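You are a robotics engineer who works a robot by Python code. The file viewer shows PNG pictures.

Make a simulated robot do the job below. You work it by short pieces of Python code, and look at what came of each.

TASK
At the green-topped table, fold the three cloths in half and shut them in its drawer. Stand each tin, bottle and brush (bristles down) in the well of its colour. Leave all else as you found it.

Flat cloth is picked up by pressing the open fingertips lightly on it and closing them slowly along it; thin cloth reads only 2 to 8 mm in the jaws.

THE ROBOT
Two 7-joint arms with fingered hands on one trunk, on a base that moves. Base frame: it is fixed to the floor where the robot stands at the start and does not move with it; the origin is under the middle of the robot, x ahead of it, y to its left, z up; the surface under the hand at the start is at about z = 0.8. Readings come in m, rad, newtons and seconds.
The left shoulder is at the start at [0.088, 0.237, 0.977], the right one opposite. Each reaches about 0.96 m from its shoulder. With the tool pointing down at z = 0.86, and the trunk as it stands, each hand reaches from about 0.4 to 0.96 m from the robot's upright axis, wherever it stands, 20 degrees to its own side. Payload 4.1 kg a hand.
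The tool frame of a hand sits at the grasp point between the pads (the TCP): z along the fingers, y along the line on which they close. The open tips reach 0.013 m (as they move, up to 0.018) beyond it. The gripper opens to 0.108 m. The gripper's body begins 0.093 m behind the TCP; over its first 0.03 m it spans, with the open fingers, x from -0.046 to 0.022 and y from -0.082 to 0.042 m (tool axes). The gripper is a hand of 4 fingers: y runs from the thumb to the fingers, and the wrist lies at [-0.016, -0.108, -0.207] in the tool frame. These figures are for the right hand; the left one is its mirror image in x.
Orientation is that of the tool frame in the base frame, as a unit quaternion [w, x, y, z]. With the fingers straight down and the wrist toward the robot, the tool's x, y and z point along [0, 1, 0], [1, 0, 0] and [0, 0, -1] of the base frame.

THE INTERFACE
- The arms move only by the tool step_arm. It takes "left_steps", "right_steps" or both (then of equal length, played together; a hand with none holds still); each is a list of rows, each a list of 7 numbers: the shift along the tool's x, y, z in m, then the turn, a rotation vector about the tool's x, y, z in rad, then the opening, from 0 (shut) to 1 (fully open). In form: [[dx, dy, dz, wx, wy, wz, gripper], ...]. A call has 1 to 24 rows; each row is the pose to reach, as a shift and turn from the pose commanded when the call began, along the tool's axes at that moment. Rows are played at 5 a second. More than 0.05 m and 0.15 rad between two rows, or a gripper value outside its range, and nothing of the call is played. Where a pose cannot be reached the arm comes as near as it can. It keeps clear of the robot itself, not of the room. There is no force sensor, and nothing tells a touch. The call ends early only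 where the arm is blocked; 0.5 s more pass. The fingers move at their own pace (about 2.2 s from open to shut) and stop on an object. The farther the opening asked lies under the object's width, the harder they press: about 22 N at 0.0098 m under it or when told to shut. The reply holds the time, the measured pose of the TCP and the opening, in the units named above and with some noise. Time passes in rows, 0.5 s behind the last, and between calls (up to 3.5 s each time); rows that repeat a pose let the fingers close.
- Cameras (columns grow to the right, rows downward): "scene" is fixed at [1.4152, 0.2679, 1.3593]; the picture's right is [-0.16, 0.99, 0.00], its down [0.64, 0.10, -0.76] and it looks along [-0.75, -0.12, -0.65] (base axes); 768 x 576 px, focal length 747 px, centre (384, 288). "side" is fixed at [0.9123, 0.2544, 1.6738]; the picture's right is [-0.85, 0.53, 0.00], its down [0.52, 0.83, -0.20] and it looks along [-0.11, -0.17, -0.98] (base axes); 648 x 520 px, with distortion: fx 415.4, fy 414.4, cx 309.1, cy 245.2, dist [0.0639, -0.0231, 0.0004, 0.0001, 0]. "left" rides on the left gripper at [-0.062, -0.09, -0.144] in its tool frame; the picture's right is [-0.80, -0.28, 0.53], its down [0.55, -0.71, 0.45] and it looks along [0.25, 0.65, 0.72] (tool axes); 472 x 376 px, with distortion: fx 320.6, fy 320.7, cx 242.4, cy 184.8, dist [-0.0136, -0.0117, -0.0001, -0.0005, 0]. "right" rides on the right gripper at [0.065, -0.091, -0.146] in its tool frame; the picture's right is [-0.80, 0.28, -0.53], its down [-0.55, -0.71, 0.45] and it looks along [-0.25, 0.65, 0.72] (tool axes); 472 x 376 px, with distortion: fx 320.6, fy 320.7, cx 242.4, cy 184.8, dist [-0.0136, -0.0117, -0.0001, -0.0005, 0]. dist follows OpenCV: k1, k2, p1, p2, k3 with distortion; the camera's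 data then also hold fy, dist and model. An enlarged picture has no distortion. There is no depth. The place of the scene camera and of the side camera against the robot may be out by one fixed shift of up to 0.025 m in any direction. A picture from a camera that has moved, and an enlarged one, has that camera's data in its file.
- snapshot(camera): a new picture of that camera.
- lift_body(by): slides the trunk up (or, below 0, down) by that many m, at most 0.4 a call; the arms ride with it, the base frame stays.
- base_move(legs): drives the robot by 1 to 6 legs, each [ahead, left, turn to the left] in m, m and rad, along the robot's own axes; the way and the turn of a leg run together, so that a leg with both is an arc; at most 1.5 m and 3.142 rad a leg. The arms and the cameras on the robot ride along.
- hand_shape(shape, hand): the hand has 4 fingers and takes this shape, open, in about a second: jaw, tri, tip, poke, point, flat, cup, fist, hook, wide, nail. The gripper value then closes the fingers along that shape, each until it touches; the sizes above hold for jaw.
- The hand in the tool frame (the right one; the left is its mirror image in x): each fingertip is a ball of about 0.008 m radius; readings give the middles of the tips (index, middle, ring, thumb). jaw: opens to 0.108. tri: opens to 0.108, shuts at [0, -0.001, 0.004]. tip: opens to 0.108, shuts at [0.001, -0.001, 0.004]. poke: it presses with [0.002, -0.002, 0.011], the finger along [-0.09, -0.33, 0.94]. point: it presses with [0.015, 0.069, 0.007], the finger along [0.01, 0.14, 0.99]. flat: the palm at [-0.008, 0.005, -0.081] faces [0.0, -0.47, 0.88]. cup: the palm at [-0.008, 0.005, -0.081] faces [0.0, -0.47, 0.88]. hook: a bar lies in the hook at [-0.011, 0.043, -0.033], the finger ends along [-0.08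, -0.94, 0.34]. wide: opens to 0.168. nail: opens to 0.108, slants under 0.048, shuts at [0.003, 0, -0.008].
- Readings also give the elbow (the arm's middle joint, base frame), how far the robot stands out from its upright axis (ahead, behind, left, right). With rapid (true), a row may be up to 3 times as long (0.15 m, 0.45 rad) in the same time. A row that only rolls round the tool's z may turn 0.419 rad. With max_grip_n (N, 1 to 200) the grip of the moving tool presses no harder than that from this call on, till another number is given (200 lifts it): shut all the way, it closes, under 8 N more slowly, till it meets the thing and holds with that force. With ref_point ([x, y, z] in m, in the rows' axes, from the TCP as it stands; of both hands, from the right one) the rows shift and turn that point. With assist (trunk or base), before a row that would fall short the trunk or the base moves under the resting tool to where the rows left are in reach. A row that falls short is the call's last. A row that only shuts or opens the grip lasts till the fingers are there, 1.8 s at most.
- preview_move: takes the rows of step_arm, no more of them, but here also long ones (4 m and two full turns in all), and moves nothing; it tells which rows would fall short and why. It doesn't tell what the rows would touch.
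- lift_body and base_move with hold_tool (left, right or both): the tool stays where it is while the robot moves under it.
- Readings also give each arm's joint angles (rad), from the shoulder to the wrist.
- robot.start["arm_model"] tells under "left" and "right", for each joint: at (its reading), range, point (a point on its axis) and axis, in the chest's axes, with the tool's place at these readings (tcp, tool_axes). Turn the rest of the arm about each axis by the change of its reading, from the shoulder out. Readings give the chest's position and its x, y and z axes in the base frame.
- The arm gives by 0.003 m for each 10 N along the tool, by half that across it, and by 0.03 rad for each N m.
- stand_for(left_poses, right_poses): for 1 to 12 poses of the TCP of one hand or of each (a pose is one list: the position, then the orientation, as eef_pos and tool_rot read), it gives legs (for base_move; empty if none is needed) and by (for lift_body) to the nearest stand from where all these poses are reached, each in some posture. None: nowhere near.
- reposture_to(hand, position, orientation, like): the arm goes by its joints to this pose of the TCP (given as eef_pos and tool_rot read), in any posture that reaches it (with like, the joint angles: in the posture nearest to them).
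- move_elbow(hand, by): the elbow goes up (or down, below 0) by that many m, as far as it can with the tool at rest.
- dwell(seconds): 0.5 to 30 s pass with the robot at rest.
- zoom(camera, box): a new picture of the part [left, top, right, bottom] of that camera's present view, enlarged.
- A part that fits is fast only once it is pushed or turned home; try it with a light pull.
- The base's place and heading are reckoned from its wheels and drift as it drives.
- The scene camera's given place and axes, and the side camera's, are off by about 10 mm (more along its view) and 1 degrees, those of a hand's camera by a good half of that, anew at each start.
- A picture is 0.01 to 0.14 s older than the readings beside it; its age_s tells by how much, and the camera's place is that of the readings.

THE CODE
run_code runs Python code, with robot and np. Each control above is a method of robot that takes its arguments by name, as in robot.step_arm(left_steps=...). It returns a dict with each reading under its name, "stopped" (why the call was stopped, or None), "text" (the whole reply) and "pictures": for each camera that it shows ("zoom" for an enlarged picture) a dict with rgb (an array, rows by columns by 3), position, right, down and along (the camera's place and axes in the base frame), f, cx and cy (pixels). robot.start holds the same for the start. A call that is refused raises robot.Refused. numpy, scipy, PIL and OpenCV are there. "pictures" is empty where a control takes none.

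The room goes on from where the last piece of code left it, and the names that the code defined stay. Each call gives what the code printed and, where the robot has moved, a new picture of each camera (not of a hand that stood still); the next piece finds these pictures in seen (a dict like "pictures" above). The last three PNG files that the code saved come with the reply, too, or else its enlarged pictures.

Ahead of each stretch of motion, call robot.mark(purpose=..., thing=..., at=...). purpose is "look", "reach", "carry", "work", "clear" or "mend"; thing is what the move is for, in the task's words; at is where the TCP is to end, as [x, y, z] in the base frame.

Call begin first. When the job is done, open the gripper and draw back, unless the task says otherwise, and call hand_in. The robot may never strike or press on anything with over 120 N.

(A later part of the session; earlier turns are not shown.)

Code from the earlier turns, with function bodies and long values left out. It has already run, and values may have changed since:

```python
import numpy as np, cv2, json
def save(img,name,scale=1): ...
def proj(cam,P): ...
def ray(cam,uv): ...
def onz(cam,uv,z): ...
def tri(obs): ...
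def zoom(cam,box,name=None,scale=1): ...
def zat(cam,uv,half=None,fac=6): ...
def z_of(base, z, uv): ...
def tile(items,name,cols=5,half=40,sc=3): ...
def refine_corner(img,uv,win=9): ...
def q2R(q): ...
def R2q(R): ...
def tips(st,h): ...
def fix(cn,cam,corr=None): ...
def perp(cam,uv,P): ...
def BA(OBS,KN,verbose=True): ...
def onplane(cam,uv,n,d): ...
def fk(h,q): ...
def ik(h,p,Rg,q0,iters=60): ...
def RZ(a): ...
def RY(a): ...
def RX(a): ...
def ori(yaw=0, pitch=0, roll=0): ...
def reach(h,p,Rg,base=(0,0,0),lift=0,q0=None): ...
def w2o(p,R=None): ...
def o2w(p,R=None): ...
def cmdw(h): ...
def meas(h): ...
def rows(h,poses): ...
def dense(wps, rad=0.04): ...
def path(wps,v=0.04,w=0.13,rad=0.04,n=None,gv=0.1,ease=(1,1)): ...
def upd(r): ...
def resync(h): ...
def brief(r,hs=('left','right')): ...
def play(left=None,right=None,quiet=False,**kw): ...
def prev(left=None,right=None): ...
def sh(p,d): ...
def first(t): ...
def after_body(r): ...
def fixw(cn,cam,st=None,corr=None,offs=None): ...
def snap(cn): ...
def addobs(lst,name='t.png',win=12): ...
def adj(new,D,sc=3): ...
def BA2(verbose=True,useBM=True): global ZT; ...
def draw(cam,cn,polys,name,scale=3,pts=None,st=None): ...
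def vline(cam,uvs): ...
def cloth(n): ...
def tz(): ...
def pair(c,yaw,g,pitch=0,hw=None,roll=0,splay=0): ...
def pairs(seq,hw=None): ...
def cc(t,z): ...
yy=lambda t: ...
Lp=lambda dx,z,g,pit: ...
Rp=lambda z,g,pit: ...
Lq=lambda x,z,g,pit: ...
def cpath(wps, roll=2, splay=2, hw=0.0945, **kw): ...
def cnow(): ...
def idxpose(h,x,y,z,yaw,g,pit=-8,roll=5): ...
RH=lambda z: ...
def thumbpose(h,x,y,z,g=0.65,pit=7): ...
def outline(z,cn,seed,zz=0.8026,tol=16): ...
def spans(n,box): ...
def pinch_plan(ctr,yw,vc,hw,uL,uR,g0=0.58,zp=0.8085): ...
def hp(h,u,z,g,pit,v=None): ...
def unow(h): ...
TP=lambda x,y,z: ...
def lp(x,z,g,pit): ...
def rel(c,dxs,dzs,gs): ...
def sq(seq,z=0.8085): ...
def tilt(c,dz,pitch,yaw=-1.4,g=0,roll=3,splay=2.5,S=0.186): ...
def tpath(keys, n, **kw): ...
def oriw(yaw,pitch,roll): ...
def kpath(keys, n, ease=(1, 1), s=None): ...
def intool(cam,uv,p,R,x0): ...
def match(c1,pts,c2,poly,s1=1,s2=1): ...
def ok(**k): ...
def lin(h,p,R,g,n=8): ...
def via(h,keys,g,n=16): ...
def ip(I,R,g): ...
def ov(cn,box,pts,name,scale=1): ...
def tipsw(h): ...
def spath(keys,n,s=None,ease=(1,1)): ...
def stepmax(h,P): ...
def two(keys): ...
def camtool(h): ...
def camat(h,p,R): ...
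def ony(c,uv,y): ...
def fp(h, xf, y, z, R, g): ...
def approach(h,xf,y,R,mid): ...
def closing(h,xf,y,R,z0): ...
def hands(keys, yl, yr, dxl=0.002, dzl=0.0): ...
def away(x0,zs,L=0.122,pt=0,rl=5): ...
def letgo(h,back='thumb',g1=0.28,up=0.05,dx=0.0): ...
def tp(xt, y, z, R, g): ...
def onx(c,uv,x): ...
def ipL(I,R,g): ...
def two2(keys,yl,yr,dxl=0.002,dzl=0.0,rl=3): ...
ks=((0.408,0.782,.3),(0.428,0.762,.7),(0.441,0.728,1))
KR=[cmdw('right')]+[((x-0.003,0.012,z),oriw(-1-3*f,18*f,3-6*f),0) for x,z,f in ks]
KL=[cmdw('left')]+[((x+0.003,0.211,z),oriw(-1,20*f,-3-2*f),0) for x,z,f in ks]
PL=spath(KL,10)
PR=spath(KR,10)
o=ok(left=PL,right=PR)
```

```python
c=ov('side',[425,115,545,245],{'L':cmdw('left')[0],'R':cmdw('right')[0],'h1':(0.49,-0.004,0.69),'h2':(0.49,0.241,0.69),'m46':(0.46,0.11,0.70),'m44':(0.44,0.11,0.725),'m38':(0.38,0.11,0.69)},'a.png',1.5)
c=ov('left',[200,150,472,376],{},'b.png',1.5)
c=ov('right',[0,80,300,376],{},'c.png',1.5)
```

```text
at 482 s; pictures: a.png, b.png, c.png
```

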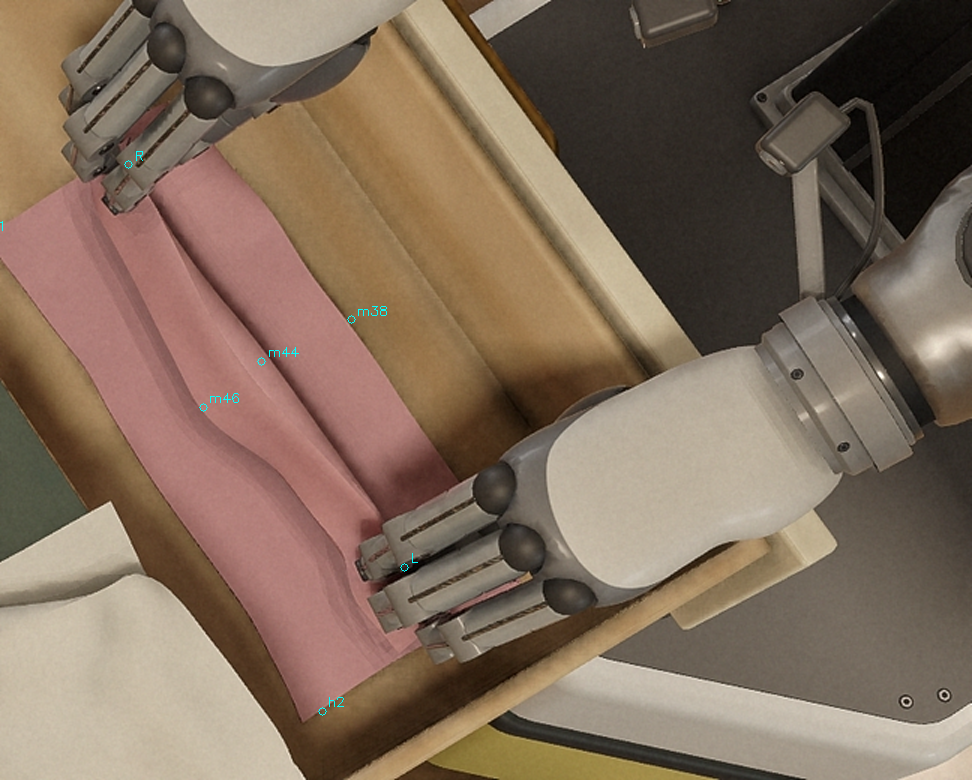

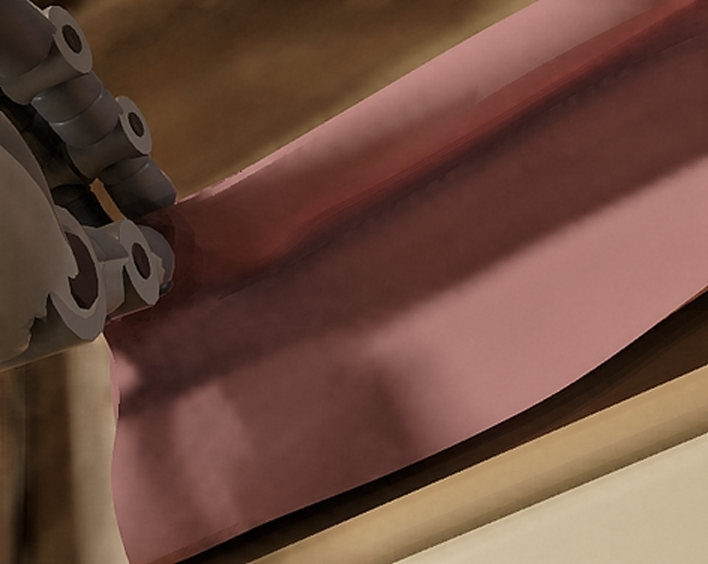

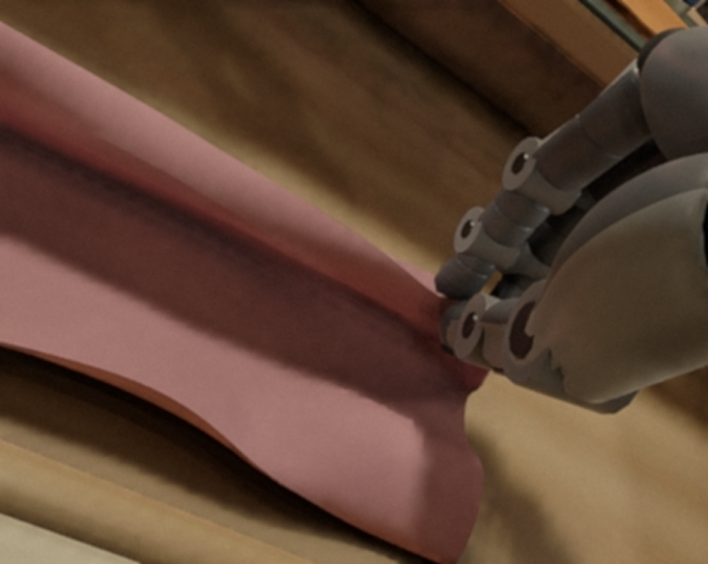

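```python
robot.mark(purpose='clear',thing='pink cloth',at=[0.48,0.11,0.80])
P={}
for h in ('left','right'):
    p,R,_=cmdw(h)
    L=[(p+[0.006,0,0],R,0),(p+[0.013,0,-0.001],R,0)]
    p1=p+[0.013,0,-0.001]
    for g,z,dx in ((0.08,0,0),(0.16,0.0,0.002),(0.23,0.003,0.006),(0.28,0.012,0.012),(0.28,0.03,0.017),(0.28,0.055,0.017),(0.28,0.075,0.012)):
        L.append((p1+R[:,1]*0.054*g*0.6+[dx,0,z],R,g))
    P[h]=L
print(ok(**P)); print(P['left'][-1][0],P['right'][-1][0])
if ok(**P)=='OK':
    r=play(**P)
    c=ov('side',[425,115,545,245],{'h1':(0.49,-0.004,0.69),'h2':(0.49,0.241,0.69),'m38':(0.38,0.11,0.69)},'a.png',1.5)
```

```text
OK
[0.4775 0.2108 0.8051] [0.4716 0.0114 0.8048]
t 484.5 stopped None base [-0.096, 0.1903, 0.004] chest z 1.1382
  left [0.477  0.2127 0.8042] err [-0.0005  0.0019 -0.0009] rot err [-0.     0.002  0.   ] w 0.0314 elbow [0.302, 0.588, 0.978] q [0.974, 0.641, -1.56, 2.15, -0.059, -1.566, 1.841]
  right [0.4713 0.0121 0.8045] err [-0.0003  0.0007 -0.0003] rot err [-0.002 -0.003 -0.005] w 0.0298 elbow [0.365, -0.116, 1.271] q [1.84, 0.649, -2.297, 2.217, -2.742, 1.332, -0.609]
at 484 s; pictures: scene, right, left, side, a.png
```

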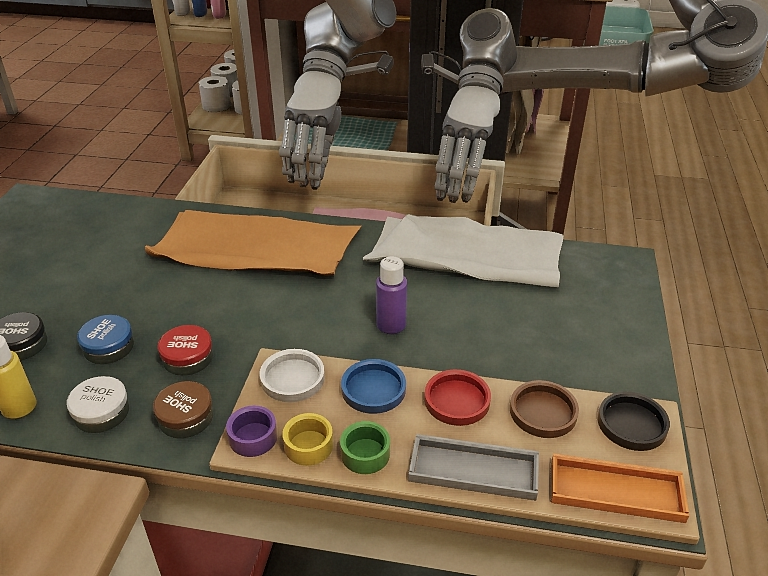

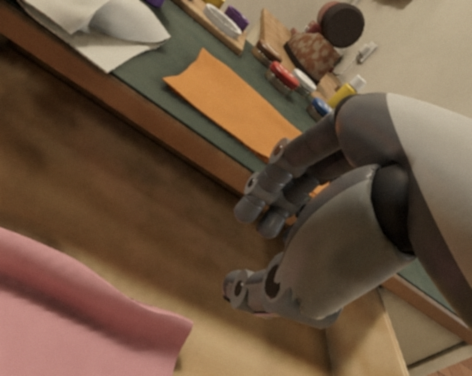

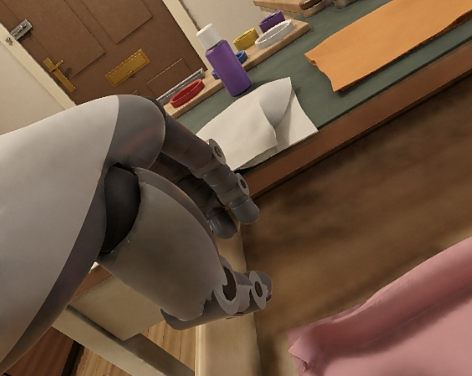

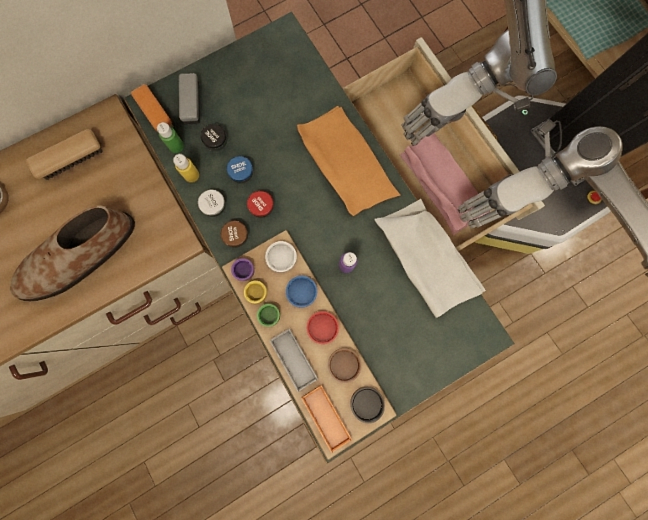

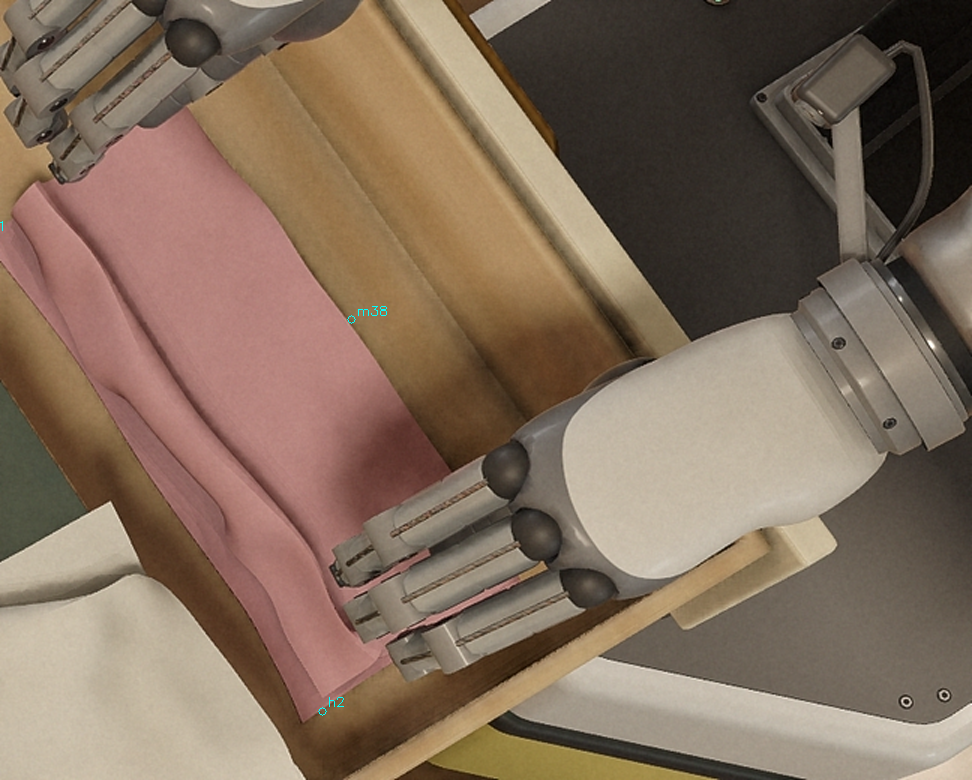

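```python
cs=ov('side',[395,125,495,240],{},'a.png',1.6)
cl=ov('left',[270,220,472,376],{},'b.png',1.6)
cr=ov('right',[0,200,220,376],{},'c.png',1.6)
```

```text
at 484 s; pictures: a.png, b.png, c.png
```

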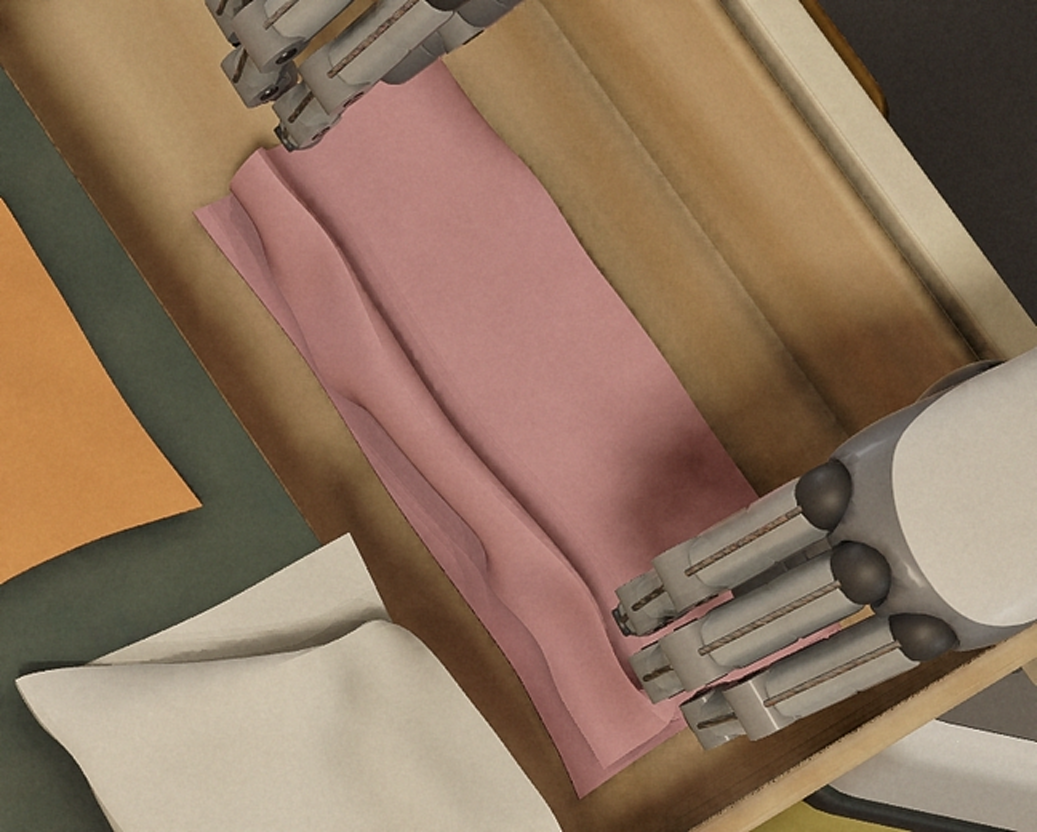

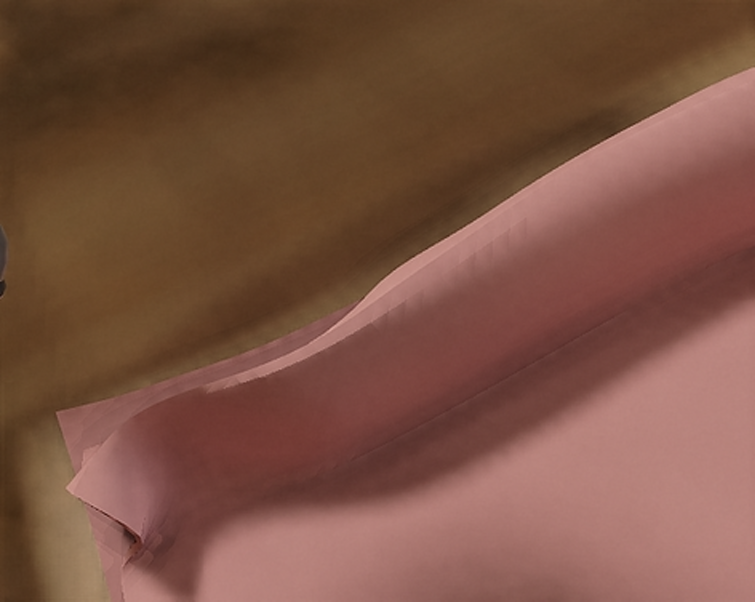

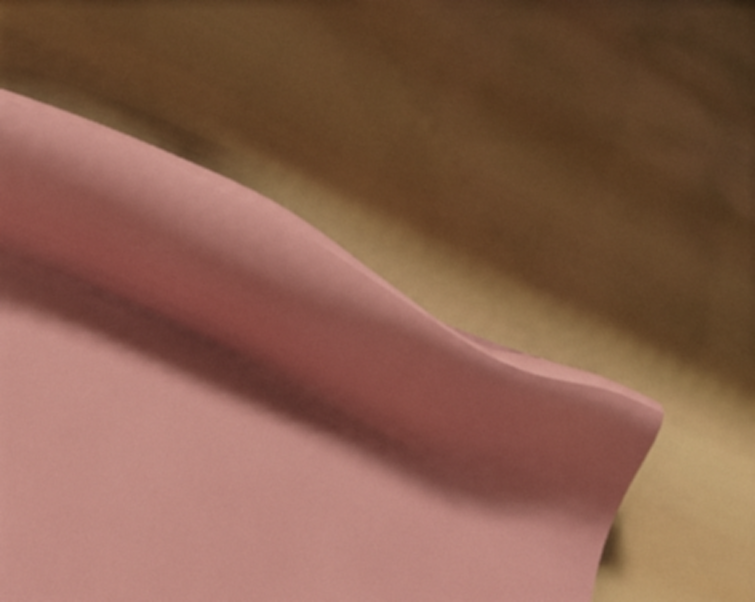

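```python
S=1.6
u=lambda *a:(np.array(a)+0.5)/S-0.5
print('ridge R',tri([(cs,u(260,148)),(cr,u(662,412))]))
print('topL',tri([(cs,u(606,767)),(cl,u(66,489))]))
print('underL',tri([(cs,u(581,797)),(cl,u(57,411))]))
print('ridge L',tri([(cs,u(672,722)),(cl,u(143,538))]))
for n,q,z in (('underR',(194,212),0.688),('topR',(230,188),0.693),('topmid',(335,392),0.695),('top2',(487,560),0.695),('top3',(545,655),0.695),('fold R',(440,60),0.69),('fold m',(610,280),0.69),('fold l',(755,495),0.69)):
    print(n,onz(cs,u(*q),z))
```

```text
ridge R (array([ 0.4697, -0.0044,  0.7184]), [0.000206554375469943, 0.00020655437546996633])
topL (array([0.4825, 0.2396, 0.6858]), [0.0032882947162885534, 0.0032882947162885218])
underL (array([0.4981, 0.2401, 0.6878]), [0.0005346271966004021, 0.0005346271966002043])
ridge L (array([0.4601, 0.2316, 0.6932]), [0.004336634154202616, 0.004336634154202654])
underR [[ 0.4895 -0.0045  0.688 ]]
topR [[ 0.4757 -0.004   0.693 ]]
topmid [[0.4887 0.0783 0.695 ]]
top2 [[0.4793 0.1558 0.695 ]]
top3 [[0.4822 0.1938 0.695 ]]
fold R [[ 0.3832 -0.0053  0.69  ]]
fold m [[0.3809 0.0946 0.69  ]]
fold l [[0.3849 0.1854 0.69  ]]
at 484 s; pictures: none, as the robot has not moved
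```

```python
RL=oriw(-1,2,-3);RR=oriw(-1,2,3)
XF={'left':0.417,'right':0.414};YY={'left':0.212,'right':0.020};RH={'left':RL,'right':RR}
P={}
for h in XF:
    p0,R0,g0=cmdw(h)
    e=fp(h,XF[h],YY[h],0.6995,RH[h],0.25)
    K=[(p0,R0,g0),(e[0]+[0.03,0,0.085],oriw(-1,7,-3 if h=='left' else 3),0.26),(e[0]+[0.003,0,0.035],RH[h],0.25),e]
    P[h]=spath(K,9,s=[0,1.2,2.3,3.2])
    print(h,e[0],stepmax(h,P[h]))
print(prev(**P)[:600])
```

```text
left [0.3955 0.2124 0.6987] (np.float64(0.024), 0.077)
right [0.3925 0.0204 0.6987] (np.float64(0.024), 0.077)
every row is in reach
left fingertips at the last pose, as now bent (base frame): [[0.417, 0.207, 0.695], [0.418, 0.226, 0.694], [0.418, 0.243, 0.697], [0.371, 0.218, 0.693]]
right fingertips at the last pose, as now bent (base frame): [[0.416, 0.033, 0.695], [0.415, 0.014, 0.694], [0.416, -0.004, 0.697], [0.369, 0.023, 0.694]]
at 484 s; pictures: scene, side
```

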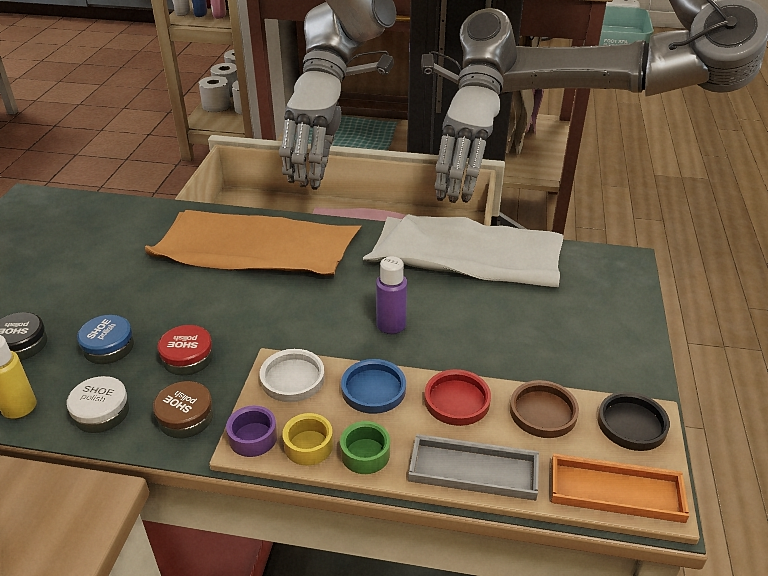

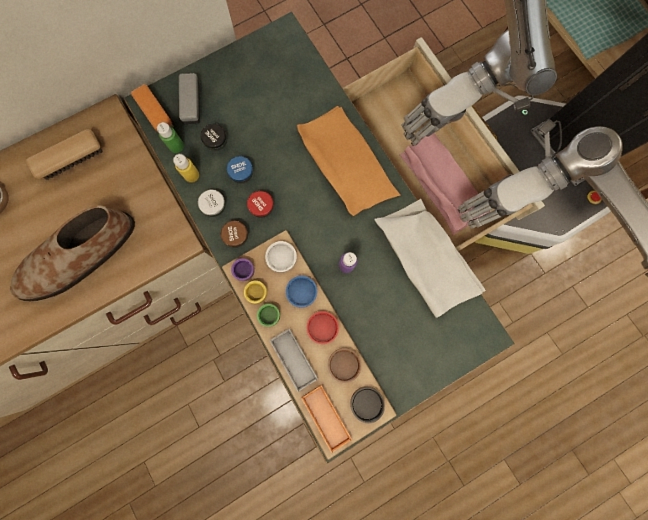

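```python
robot.mark(purpose='mend',thing='pink cloth',at=[0.394,0.116,0.70])
ZP=0.7005
P={}
for h in XF:
    p0,R0,g0=cmdw(h)
    e=fp(h,XF[h],YY[h],ZP,RH[h],0.25)
    K=[(p0,R0,g0),(e[0]+[0.03,0,0.085],oriw(-1,7,-3 if h=='left' else 3),0.26),(e[0]+[0.003,0,0.035],RH[h],0.25),e]
    P[h]=spath(K,9,s=[0,1.2,2.3,3.2])
r=play(**P)
print(tipsw('left'));print(tipsw('right'))
cl=ov('left',[170,150,400,376],{},'b.png',1.4)
cr=ov('right',[70,150,300,376],{},'c.png',1.4)
```

```text
t 486.8 stopped None base [-0.096, 0.1903, 0.004] chest z 1.1385
  left [0.3955 0.2138 0.7003] err [-0.      0.0014  0.0005] rot err [-0.     0.002  0.001] w 0.0275 elbow [0.273, 0.582, 0.93] q [0.845, 0.59, -1.6, 2.128, 0.108, -1.548, 1.84]
  right [0.3913 0.021  0.7002] err [-0.0012  0.0006  0.0004] rot err [ 0.001 -0.002 -0.003] w 0.0278 elbow [0.364, -0.175, 1.177] q [1.555, 0.733, -2.194, 2.185, -2.819, 1.161, -0.747]
[[0.4158 0.2045 0.6965]
 [0.4162 0.2232 0.697 ]
 [0.4189 0.2399 0.6991]
 [0.3754 0.2154 0.6968]]
[[ 0.4125  0.0301  0.6978]
 [ 0.4123  0.0111  0.6967]
 [ 0.4128 -0.0058  0.6999]
 [ 0.3687  0.0203  0.6966]]
at 487 s; pictures: scene, right, left, side, b.png, c.png
```

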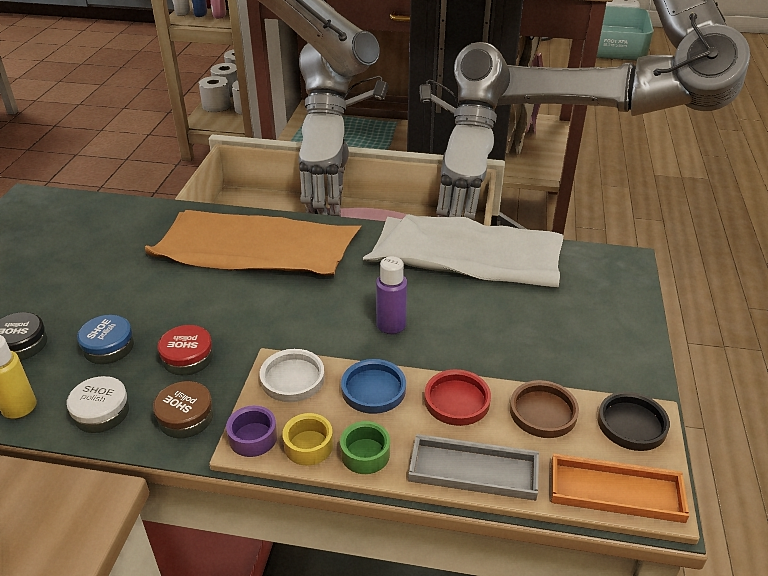

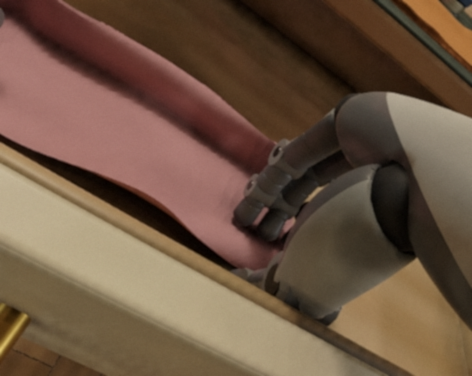

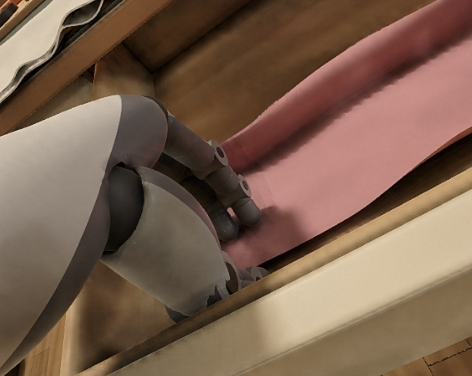

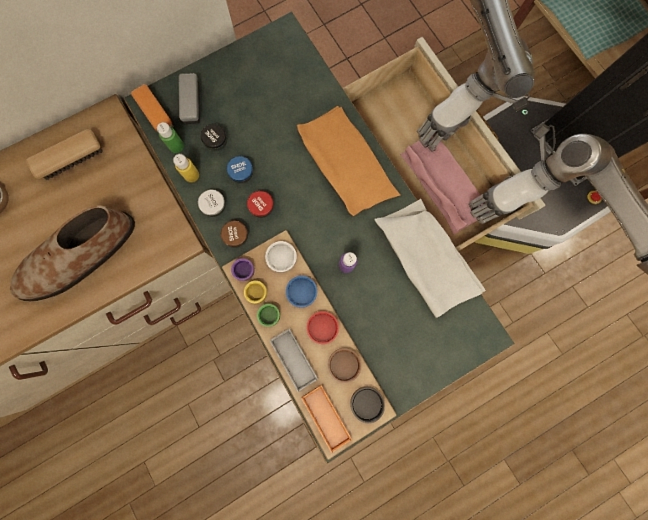

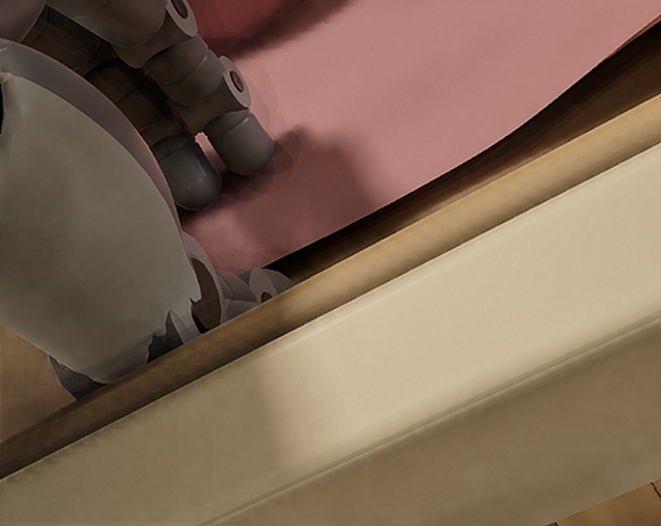

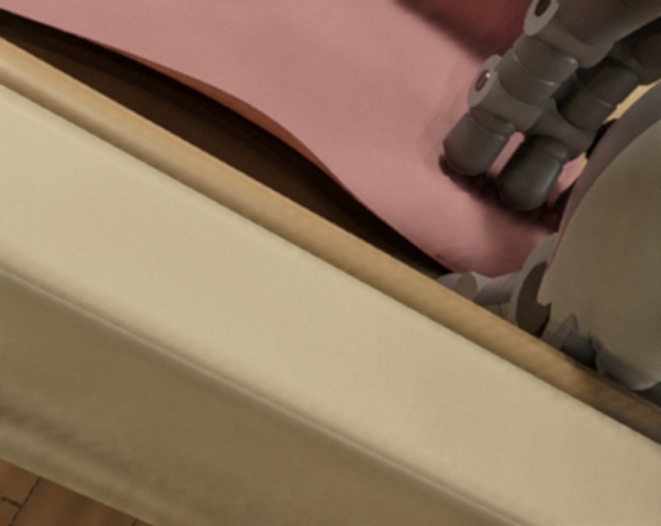

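```python
robot.mark(purpose='mend',thing='pink cloth',at=[0.407,0.116,0.70])
P={h:[fp(h,XF[h]-0.002*(1-g/0.25),YY[h],ZP-0.0005,RH[h],g) for g in (0.21,0.17,0.13,0.09,0.05,0.02,0,0)] for h in XF}
r=play(**P)
print(tipsw('left'));print(tipsw('right'))
cl=ov('left',[170,150,400,376],{},'b.png',1.4)
cr=ov('right',[70,150,300,376],{},'c.png',1.4)
```

```text
t 489.3 stopped None base [-0.096, 0.1903, 0.004] chest z 1.1383
  left [0.4061 0.2128 0.6994] err [-0.0009  0.0007 -0.0004] rot err [-0.    -0.004 -0.001] w 0.0144 elbow [0.275, 0.581, 0.932] q [0.852, 0.59, -1.59, 2.103, 0.113, -1.524, 1.829]
  right [0.4022 0.021  0.6998] err [-0.0018  0.0009  0.    ] rot err [ 0.001 -0.002 -0.001] w 0.0061 elbow [0.364, -0.175, 1.18] q [1.564, 0.735, -2.194, 2.155, -2.806, 1.124, -0.761]
[[0.4178 0.2039 0.6976]
 [0.4193 0.2226 0.6962]
 [0.4188 0.2393 0.6985]
 [0.4001 0.2118 0.6998]]
[[ 0.4093  0.0297  0.6982]
 [ 0.4102  0.011   0.6969]
 [ 0.4057 -0.0055  0.6978]
 [ 0.3928  0.0223  0.6974]]
at 489 s; pictures: scene, right, left, side, b.png, c.png
```

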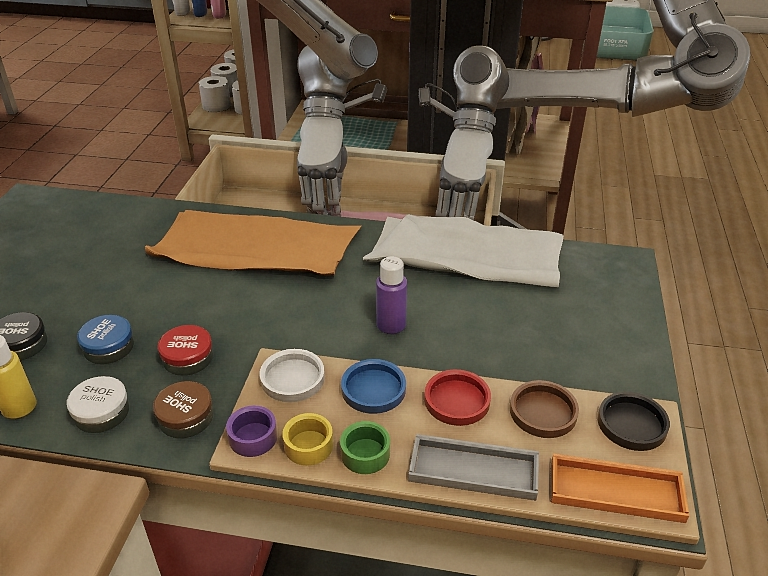

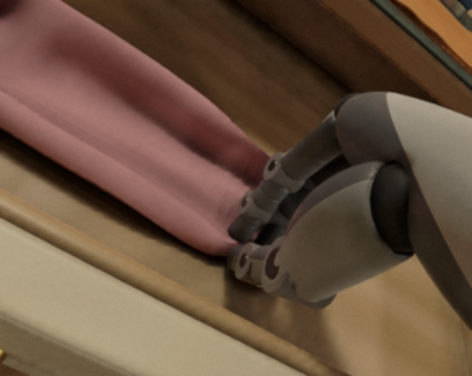

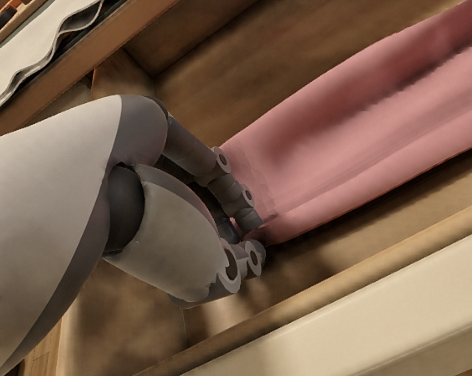

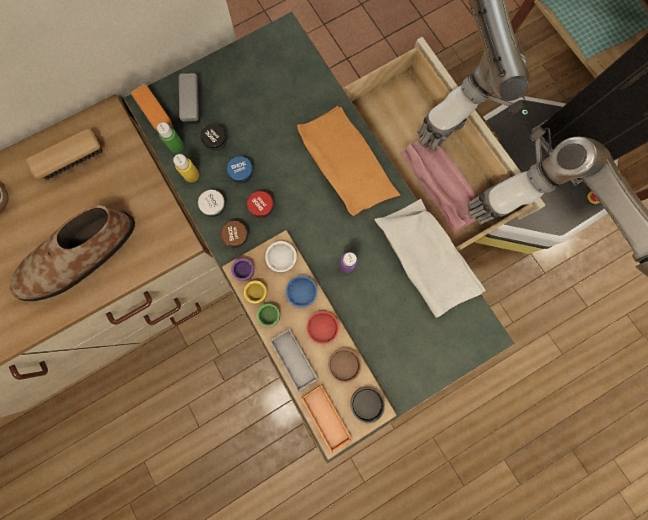

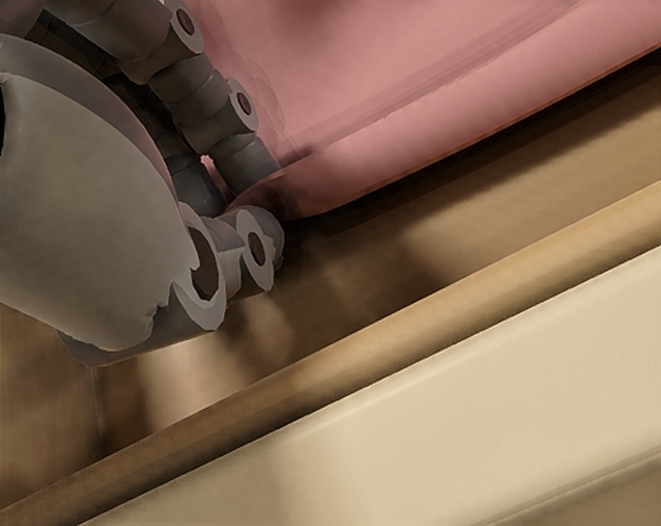

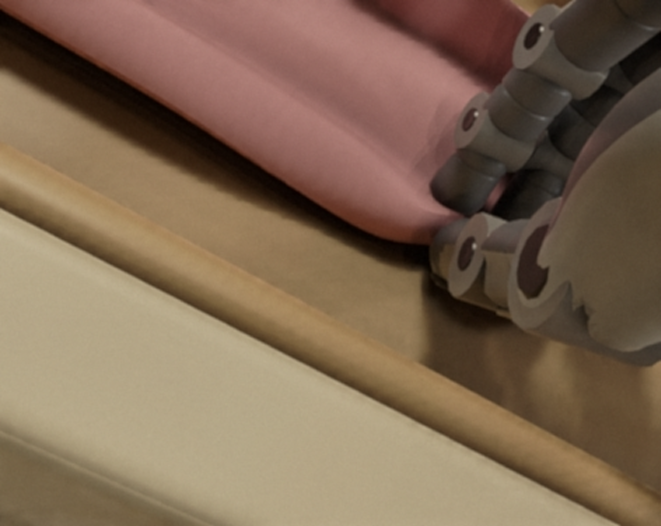

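```python
robot.mark(purpose='mend',thing='pink cloth',at=[0.36,0.116,0.828])
KL,KR=hands([(0.405,0.73,0,2,3,0),(0.39,0.785,0,1,4,0),(0.36,0.828,0,0,5,0)],0.213,0.020,dxl=0.0015)
P=dict(left=spath(KL,9,s=[0,1,2.3,3.6]),right=spath(KR,9,s=[0,1,2.3,3.6]))
print(ok(**P))
if ok(**P)=='OK':
    r=play(**P)
    cl=ov('left',[170,100,472,376],{},'b.png',1.4)
    cr=ov('right',[0,100,300,376],{},'c.png',1.4)
    cs=ov('scene',[280,100,500,240],{},'a.png',1.3)
```

```text
OK
t 492.3 stopped None base [-0.096, 0.1903, 0.004] chest z 1.139
  left [0.3603 0.2149 0.8272] err [-0.0012  0.0019 -0.0008] rot err [ 0.004 -0.002  0.001] w 0.0029 elbow [0.302, 0.582, 0.975] q [0.962, 0.623, -1.443, 2.463, 0.347, -1.829, 1.866]
  right [0.3576 0.0206 0.8278] err [-0.0009  0.0006 -0.0002] rot err [-0.002 -0.005 -0.005] w 0.0026 elbow [0.323, -0.215, 1.285] q [1.813, 0.941, -2.121, 2.45, -2.571, 1.138, -0.845]
at 493 s; pictures: scene, right, left, side, b.png, c.png, a.png
```

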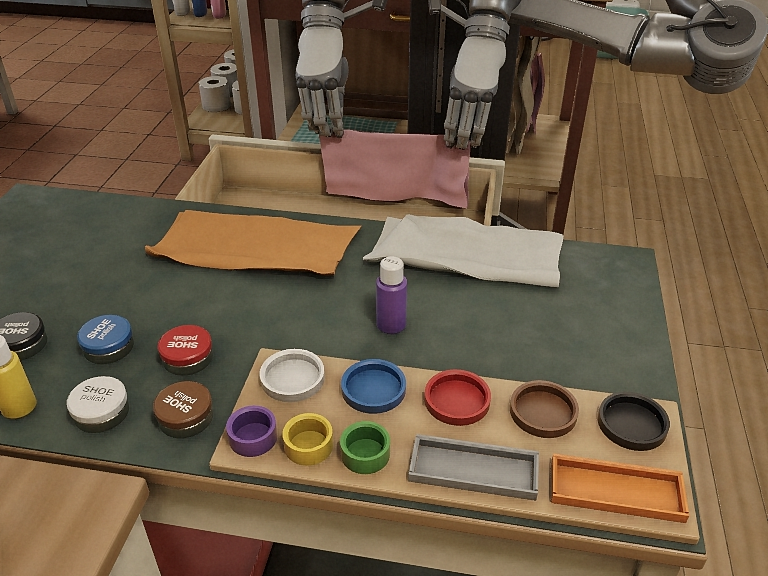

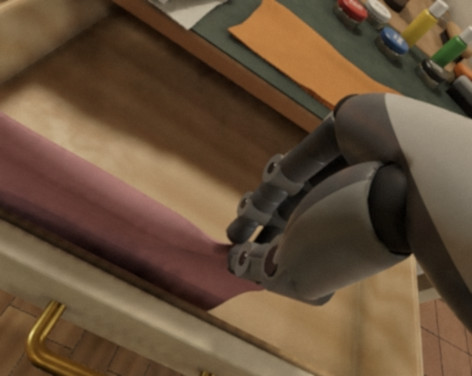

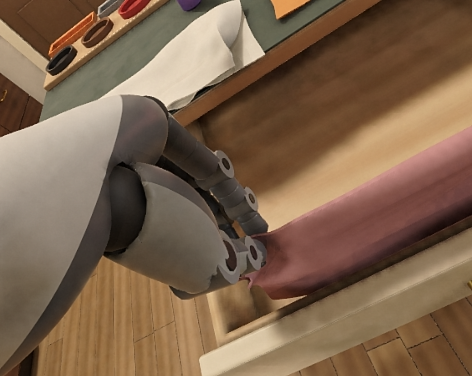

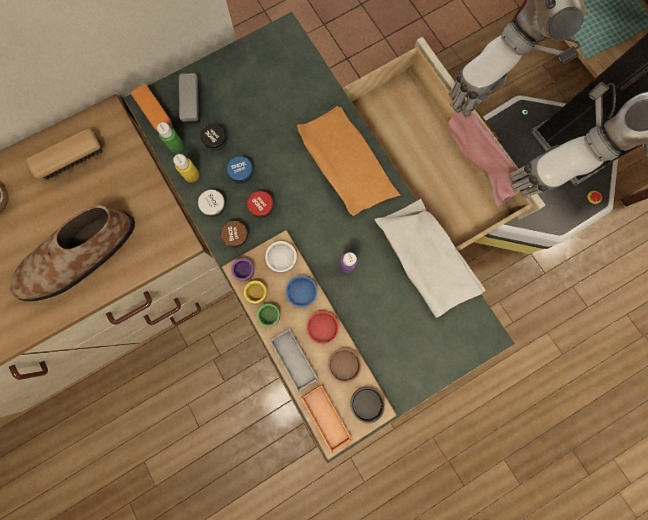

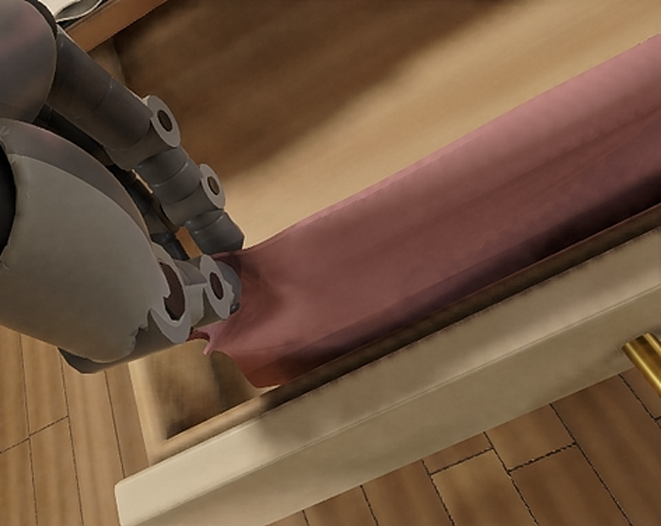

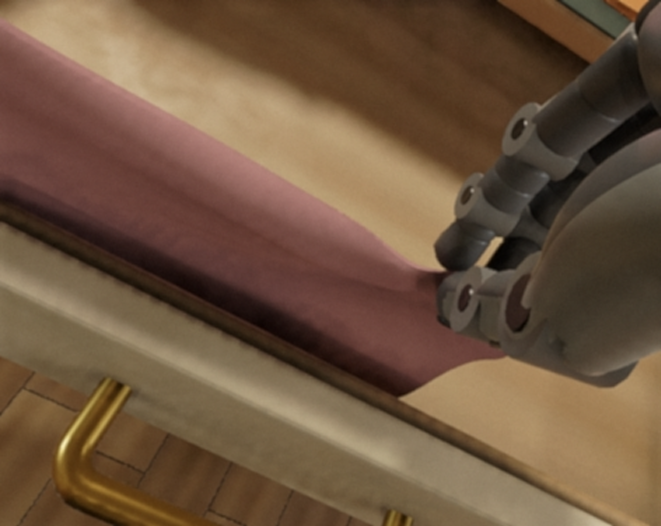

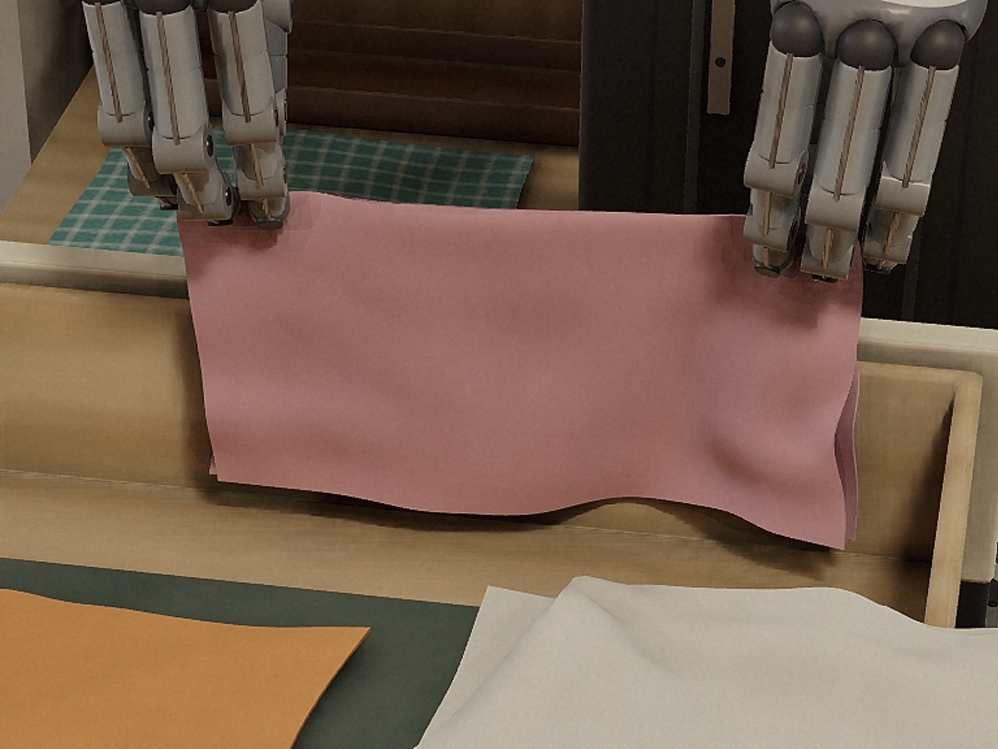

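```python
S=1.3
for n,q in (('R far',(218,481)),('R near',(210,473)),('mid',(480,515)),('m2',(630,497)),('L far',(843,548)),('L near',(855,538))):
    print(n,onx(cs,u(*q),0.36),onx(cs,u(*q),0.35))
c2=ov('side',[435,95,535,215],{},'a.png',1.5)
keys=away(0.36,0.69)[1:];print(np.round(keys,3))
```

```text
R far [0.36   0.0047 0.7065] [0.35   0.0022 0.7001]
R near [0.36   0.0018 0.7096] [ 0.35   -0.0007  0.7033]
mid [0.36   0.1033 0.7014] [0.35   0.1018 0.695 ]
m2 [0.36   0.1587 0.7146] [0.35   0.1577 0.7083]
L far [0.36   0.2374 0.7005] [0.35   0.2372 0.6941]
L near [0.36   0.2415 0.7052] [0.35   0.2413 0.6988]
[[0.42  0.798 0.    0.    5.    0.   ]
 [0.448 0.778 0.    0.    5.    0.   ]
 [0.482 0.749 0.    0.    5.    0.   ]
 [0.51  0.712 0.    0.    5.    0.   ]]
at 494 s; pictures: a.png
```

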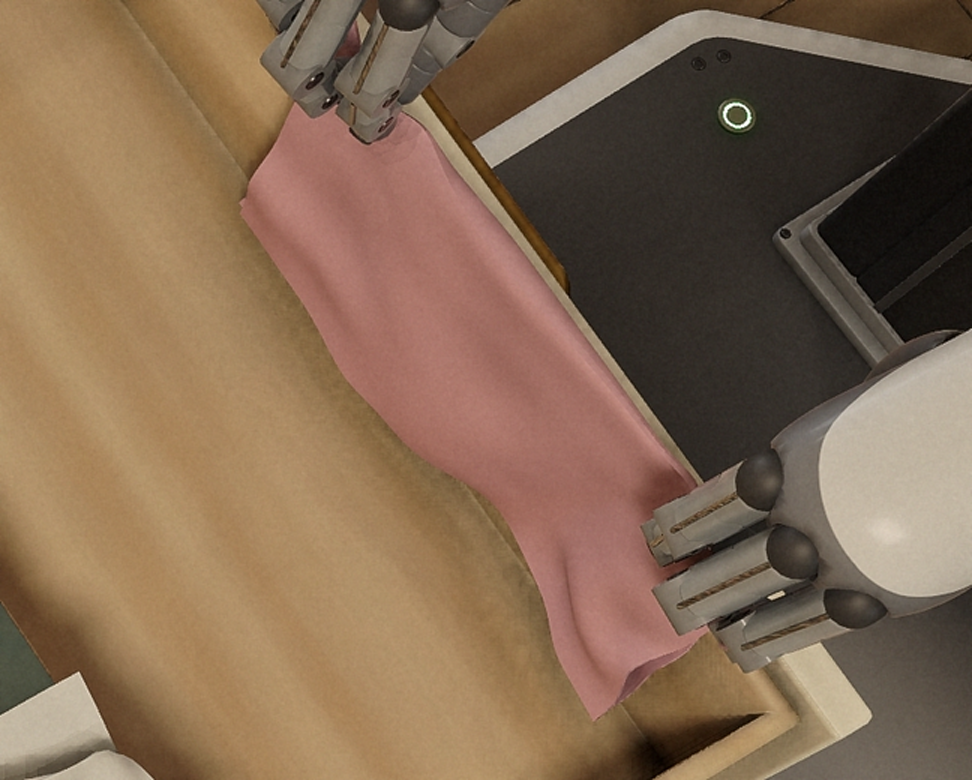

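```python
robot.mark(purpose='carry',thing='pink cloth',at=[0.503,0.116,0.712])
keys=[(0.418,0.799,0,0,5,0),(0.446,0.779,0,0,5,0),(0.478,0.749,0,0,4,0),(0.503,0.712,0,0,4,0)]
KL,KR=hands(keys,0.213,0.020,dxl=0.0015)
s=[0,0.066,0.10,0.145,0.19]
P=dict(left=spath(KL,12,s=s),right=spath(KR,12,s=s))
print(ok(**P))
if ok(**P)=='OK':
    r=play(**P)
    cs=ov('side',[385,125,495,245],{},'a.png',1.5)
```

```text
OK
t 496.6 stopped None base [-0.096, 0.1903, 0.004] chest z 1.1391
  left [0.5042 0.214  0.7104] err [-0.0003  0.001  -0.0016] rot err [-0.001 -0.003 -0.002] w 0.0 elbow [0.299, 0.574, 0.961] q [0.937, 0.592, -1.464, 1.89, 0.305, -1.319, 1.691]
  right [0.5006 0.0202 0.7107] err [-0.0009  0.0002 -0.0013] rot err [-0.001  0.002 -0.003] w 0.0026 elbow [0.357, -0.188, 1.197] q [1.588, 0.789, -2.121, 1.852, -2.59, 0.801, -1.042]
at 497 s; pictures: scene, right, left, side, a.png
```

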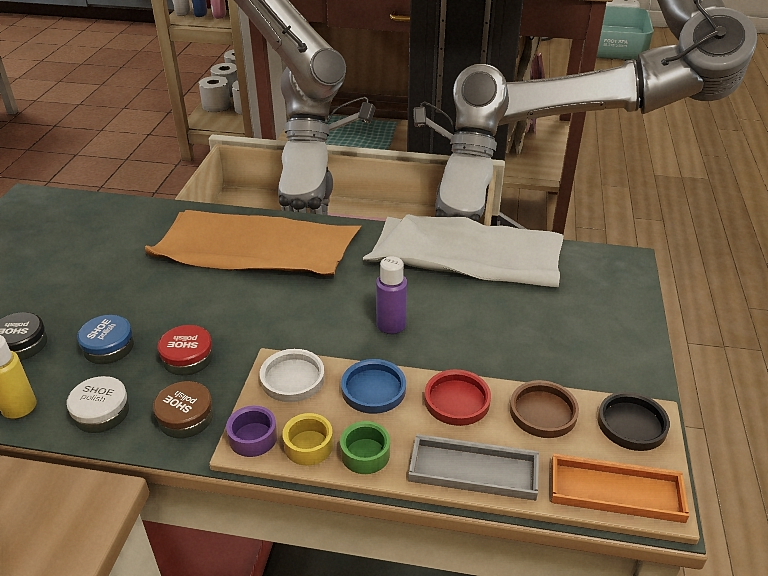

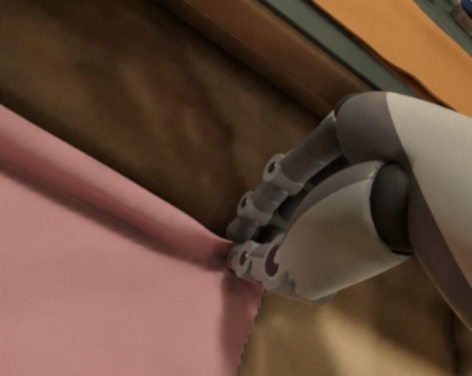

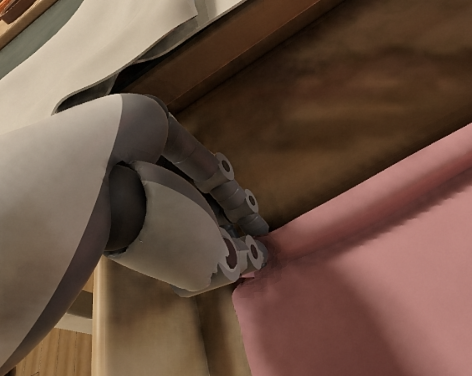

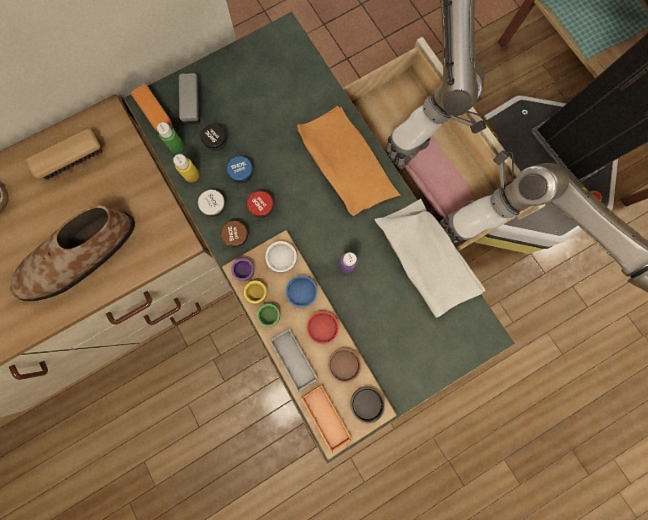

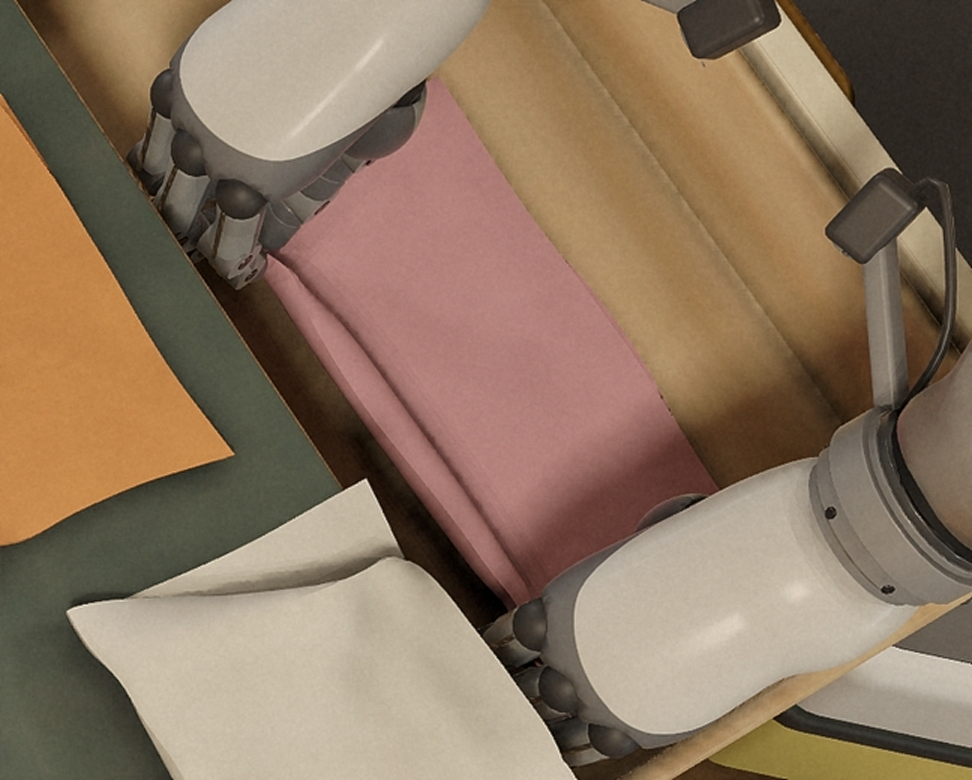

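```python
robot.mark(purpose='clear',thing='pink cloth',at=[0.51,0.14,0.85])
P={}
for h in ('left','right'):
    p,R,_=cmdw(h)
    L=[(p-R[:,1]*0.054*g*0.3+[dx,0,z],R,g) for g,z,dx in ((0.08,0,0),(0.16,0.001,0),(0.23,0.004,0.001),(0.27,0.013,0.002),(0.27,0.03,0.0),(0.27,0.06,-0.005),(0.27,0.095,-0.005),(0.27,0.125,0.0))]
    P[h]=L
print(ok(**P))
if ok(**P)=='OK':
    r=play(**P)
    cs=ov('side',[385,125,495,245],{},'a.png',1.5)
    cl=ov('left',[230,150,472,376],{},'b.png',1.3)
    cr=ov('right',[0,150,260,376],{},'c.png',1.3)
```

```text
OK
t 499.0 stopped None base [-0.096, 0.1903, 0.004] chest z 1.1379
  left [0.5001 0.2144 0.8364] err [-0.      0.0013 -0.0006] rot err [-0.001 -0.003 -0.002] w 0.0294 elbow [0.326, 0.585, 1.027] q [1.096, 0.672, -1.335, 2.119, 0.531, -1.517, 1.676]
  right [0.4965 0.0207 0.8365] err [-0.0006  0.0006 -0.0005] rot err [-0.003 -0.001 -0.003] w 0.0294 elbow [0.322, -0.2, 1.307] q [1.892, 0.915, -2.178, 2.002, -2.32, 0.757, -1.18]
at 499 s; pictures: scene, right, left, side, a.png, b.png, c.png
```

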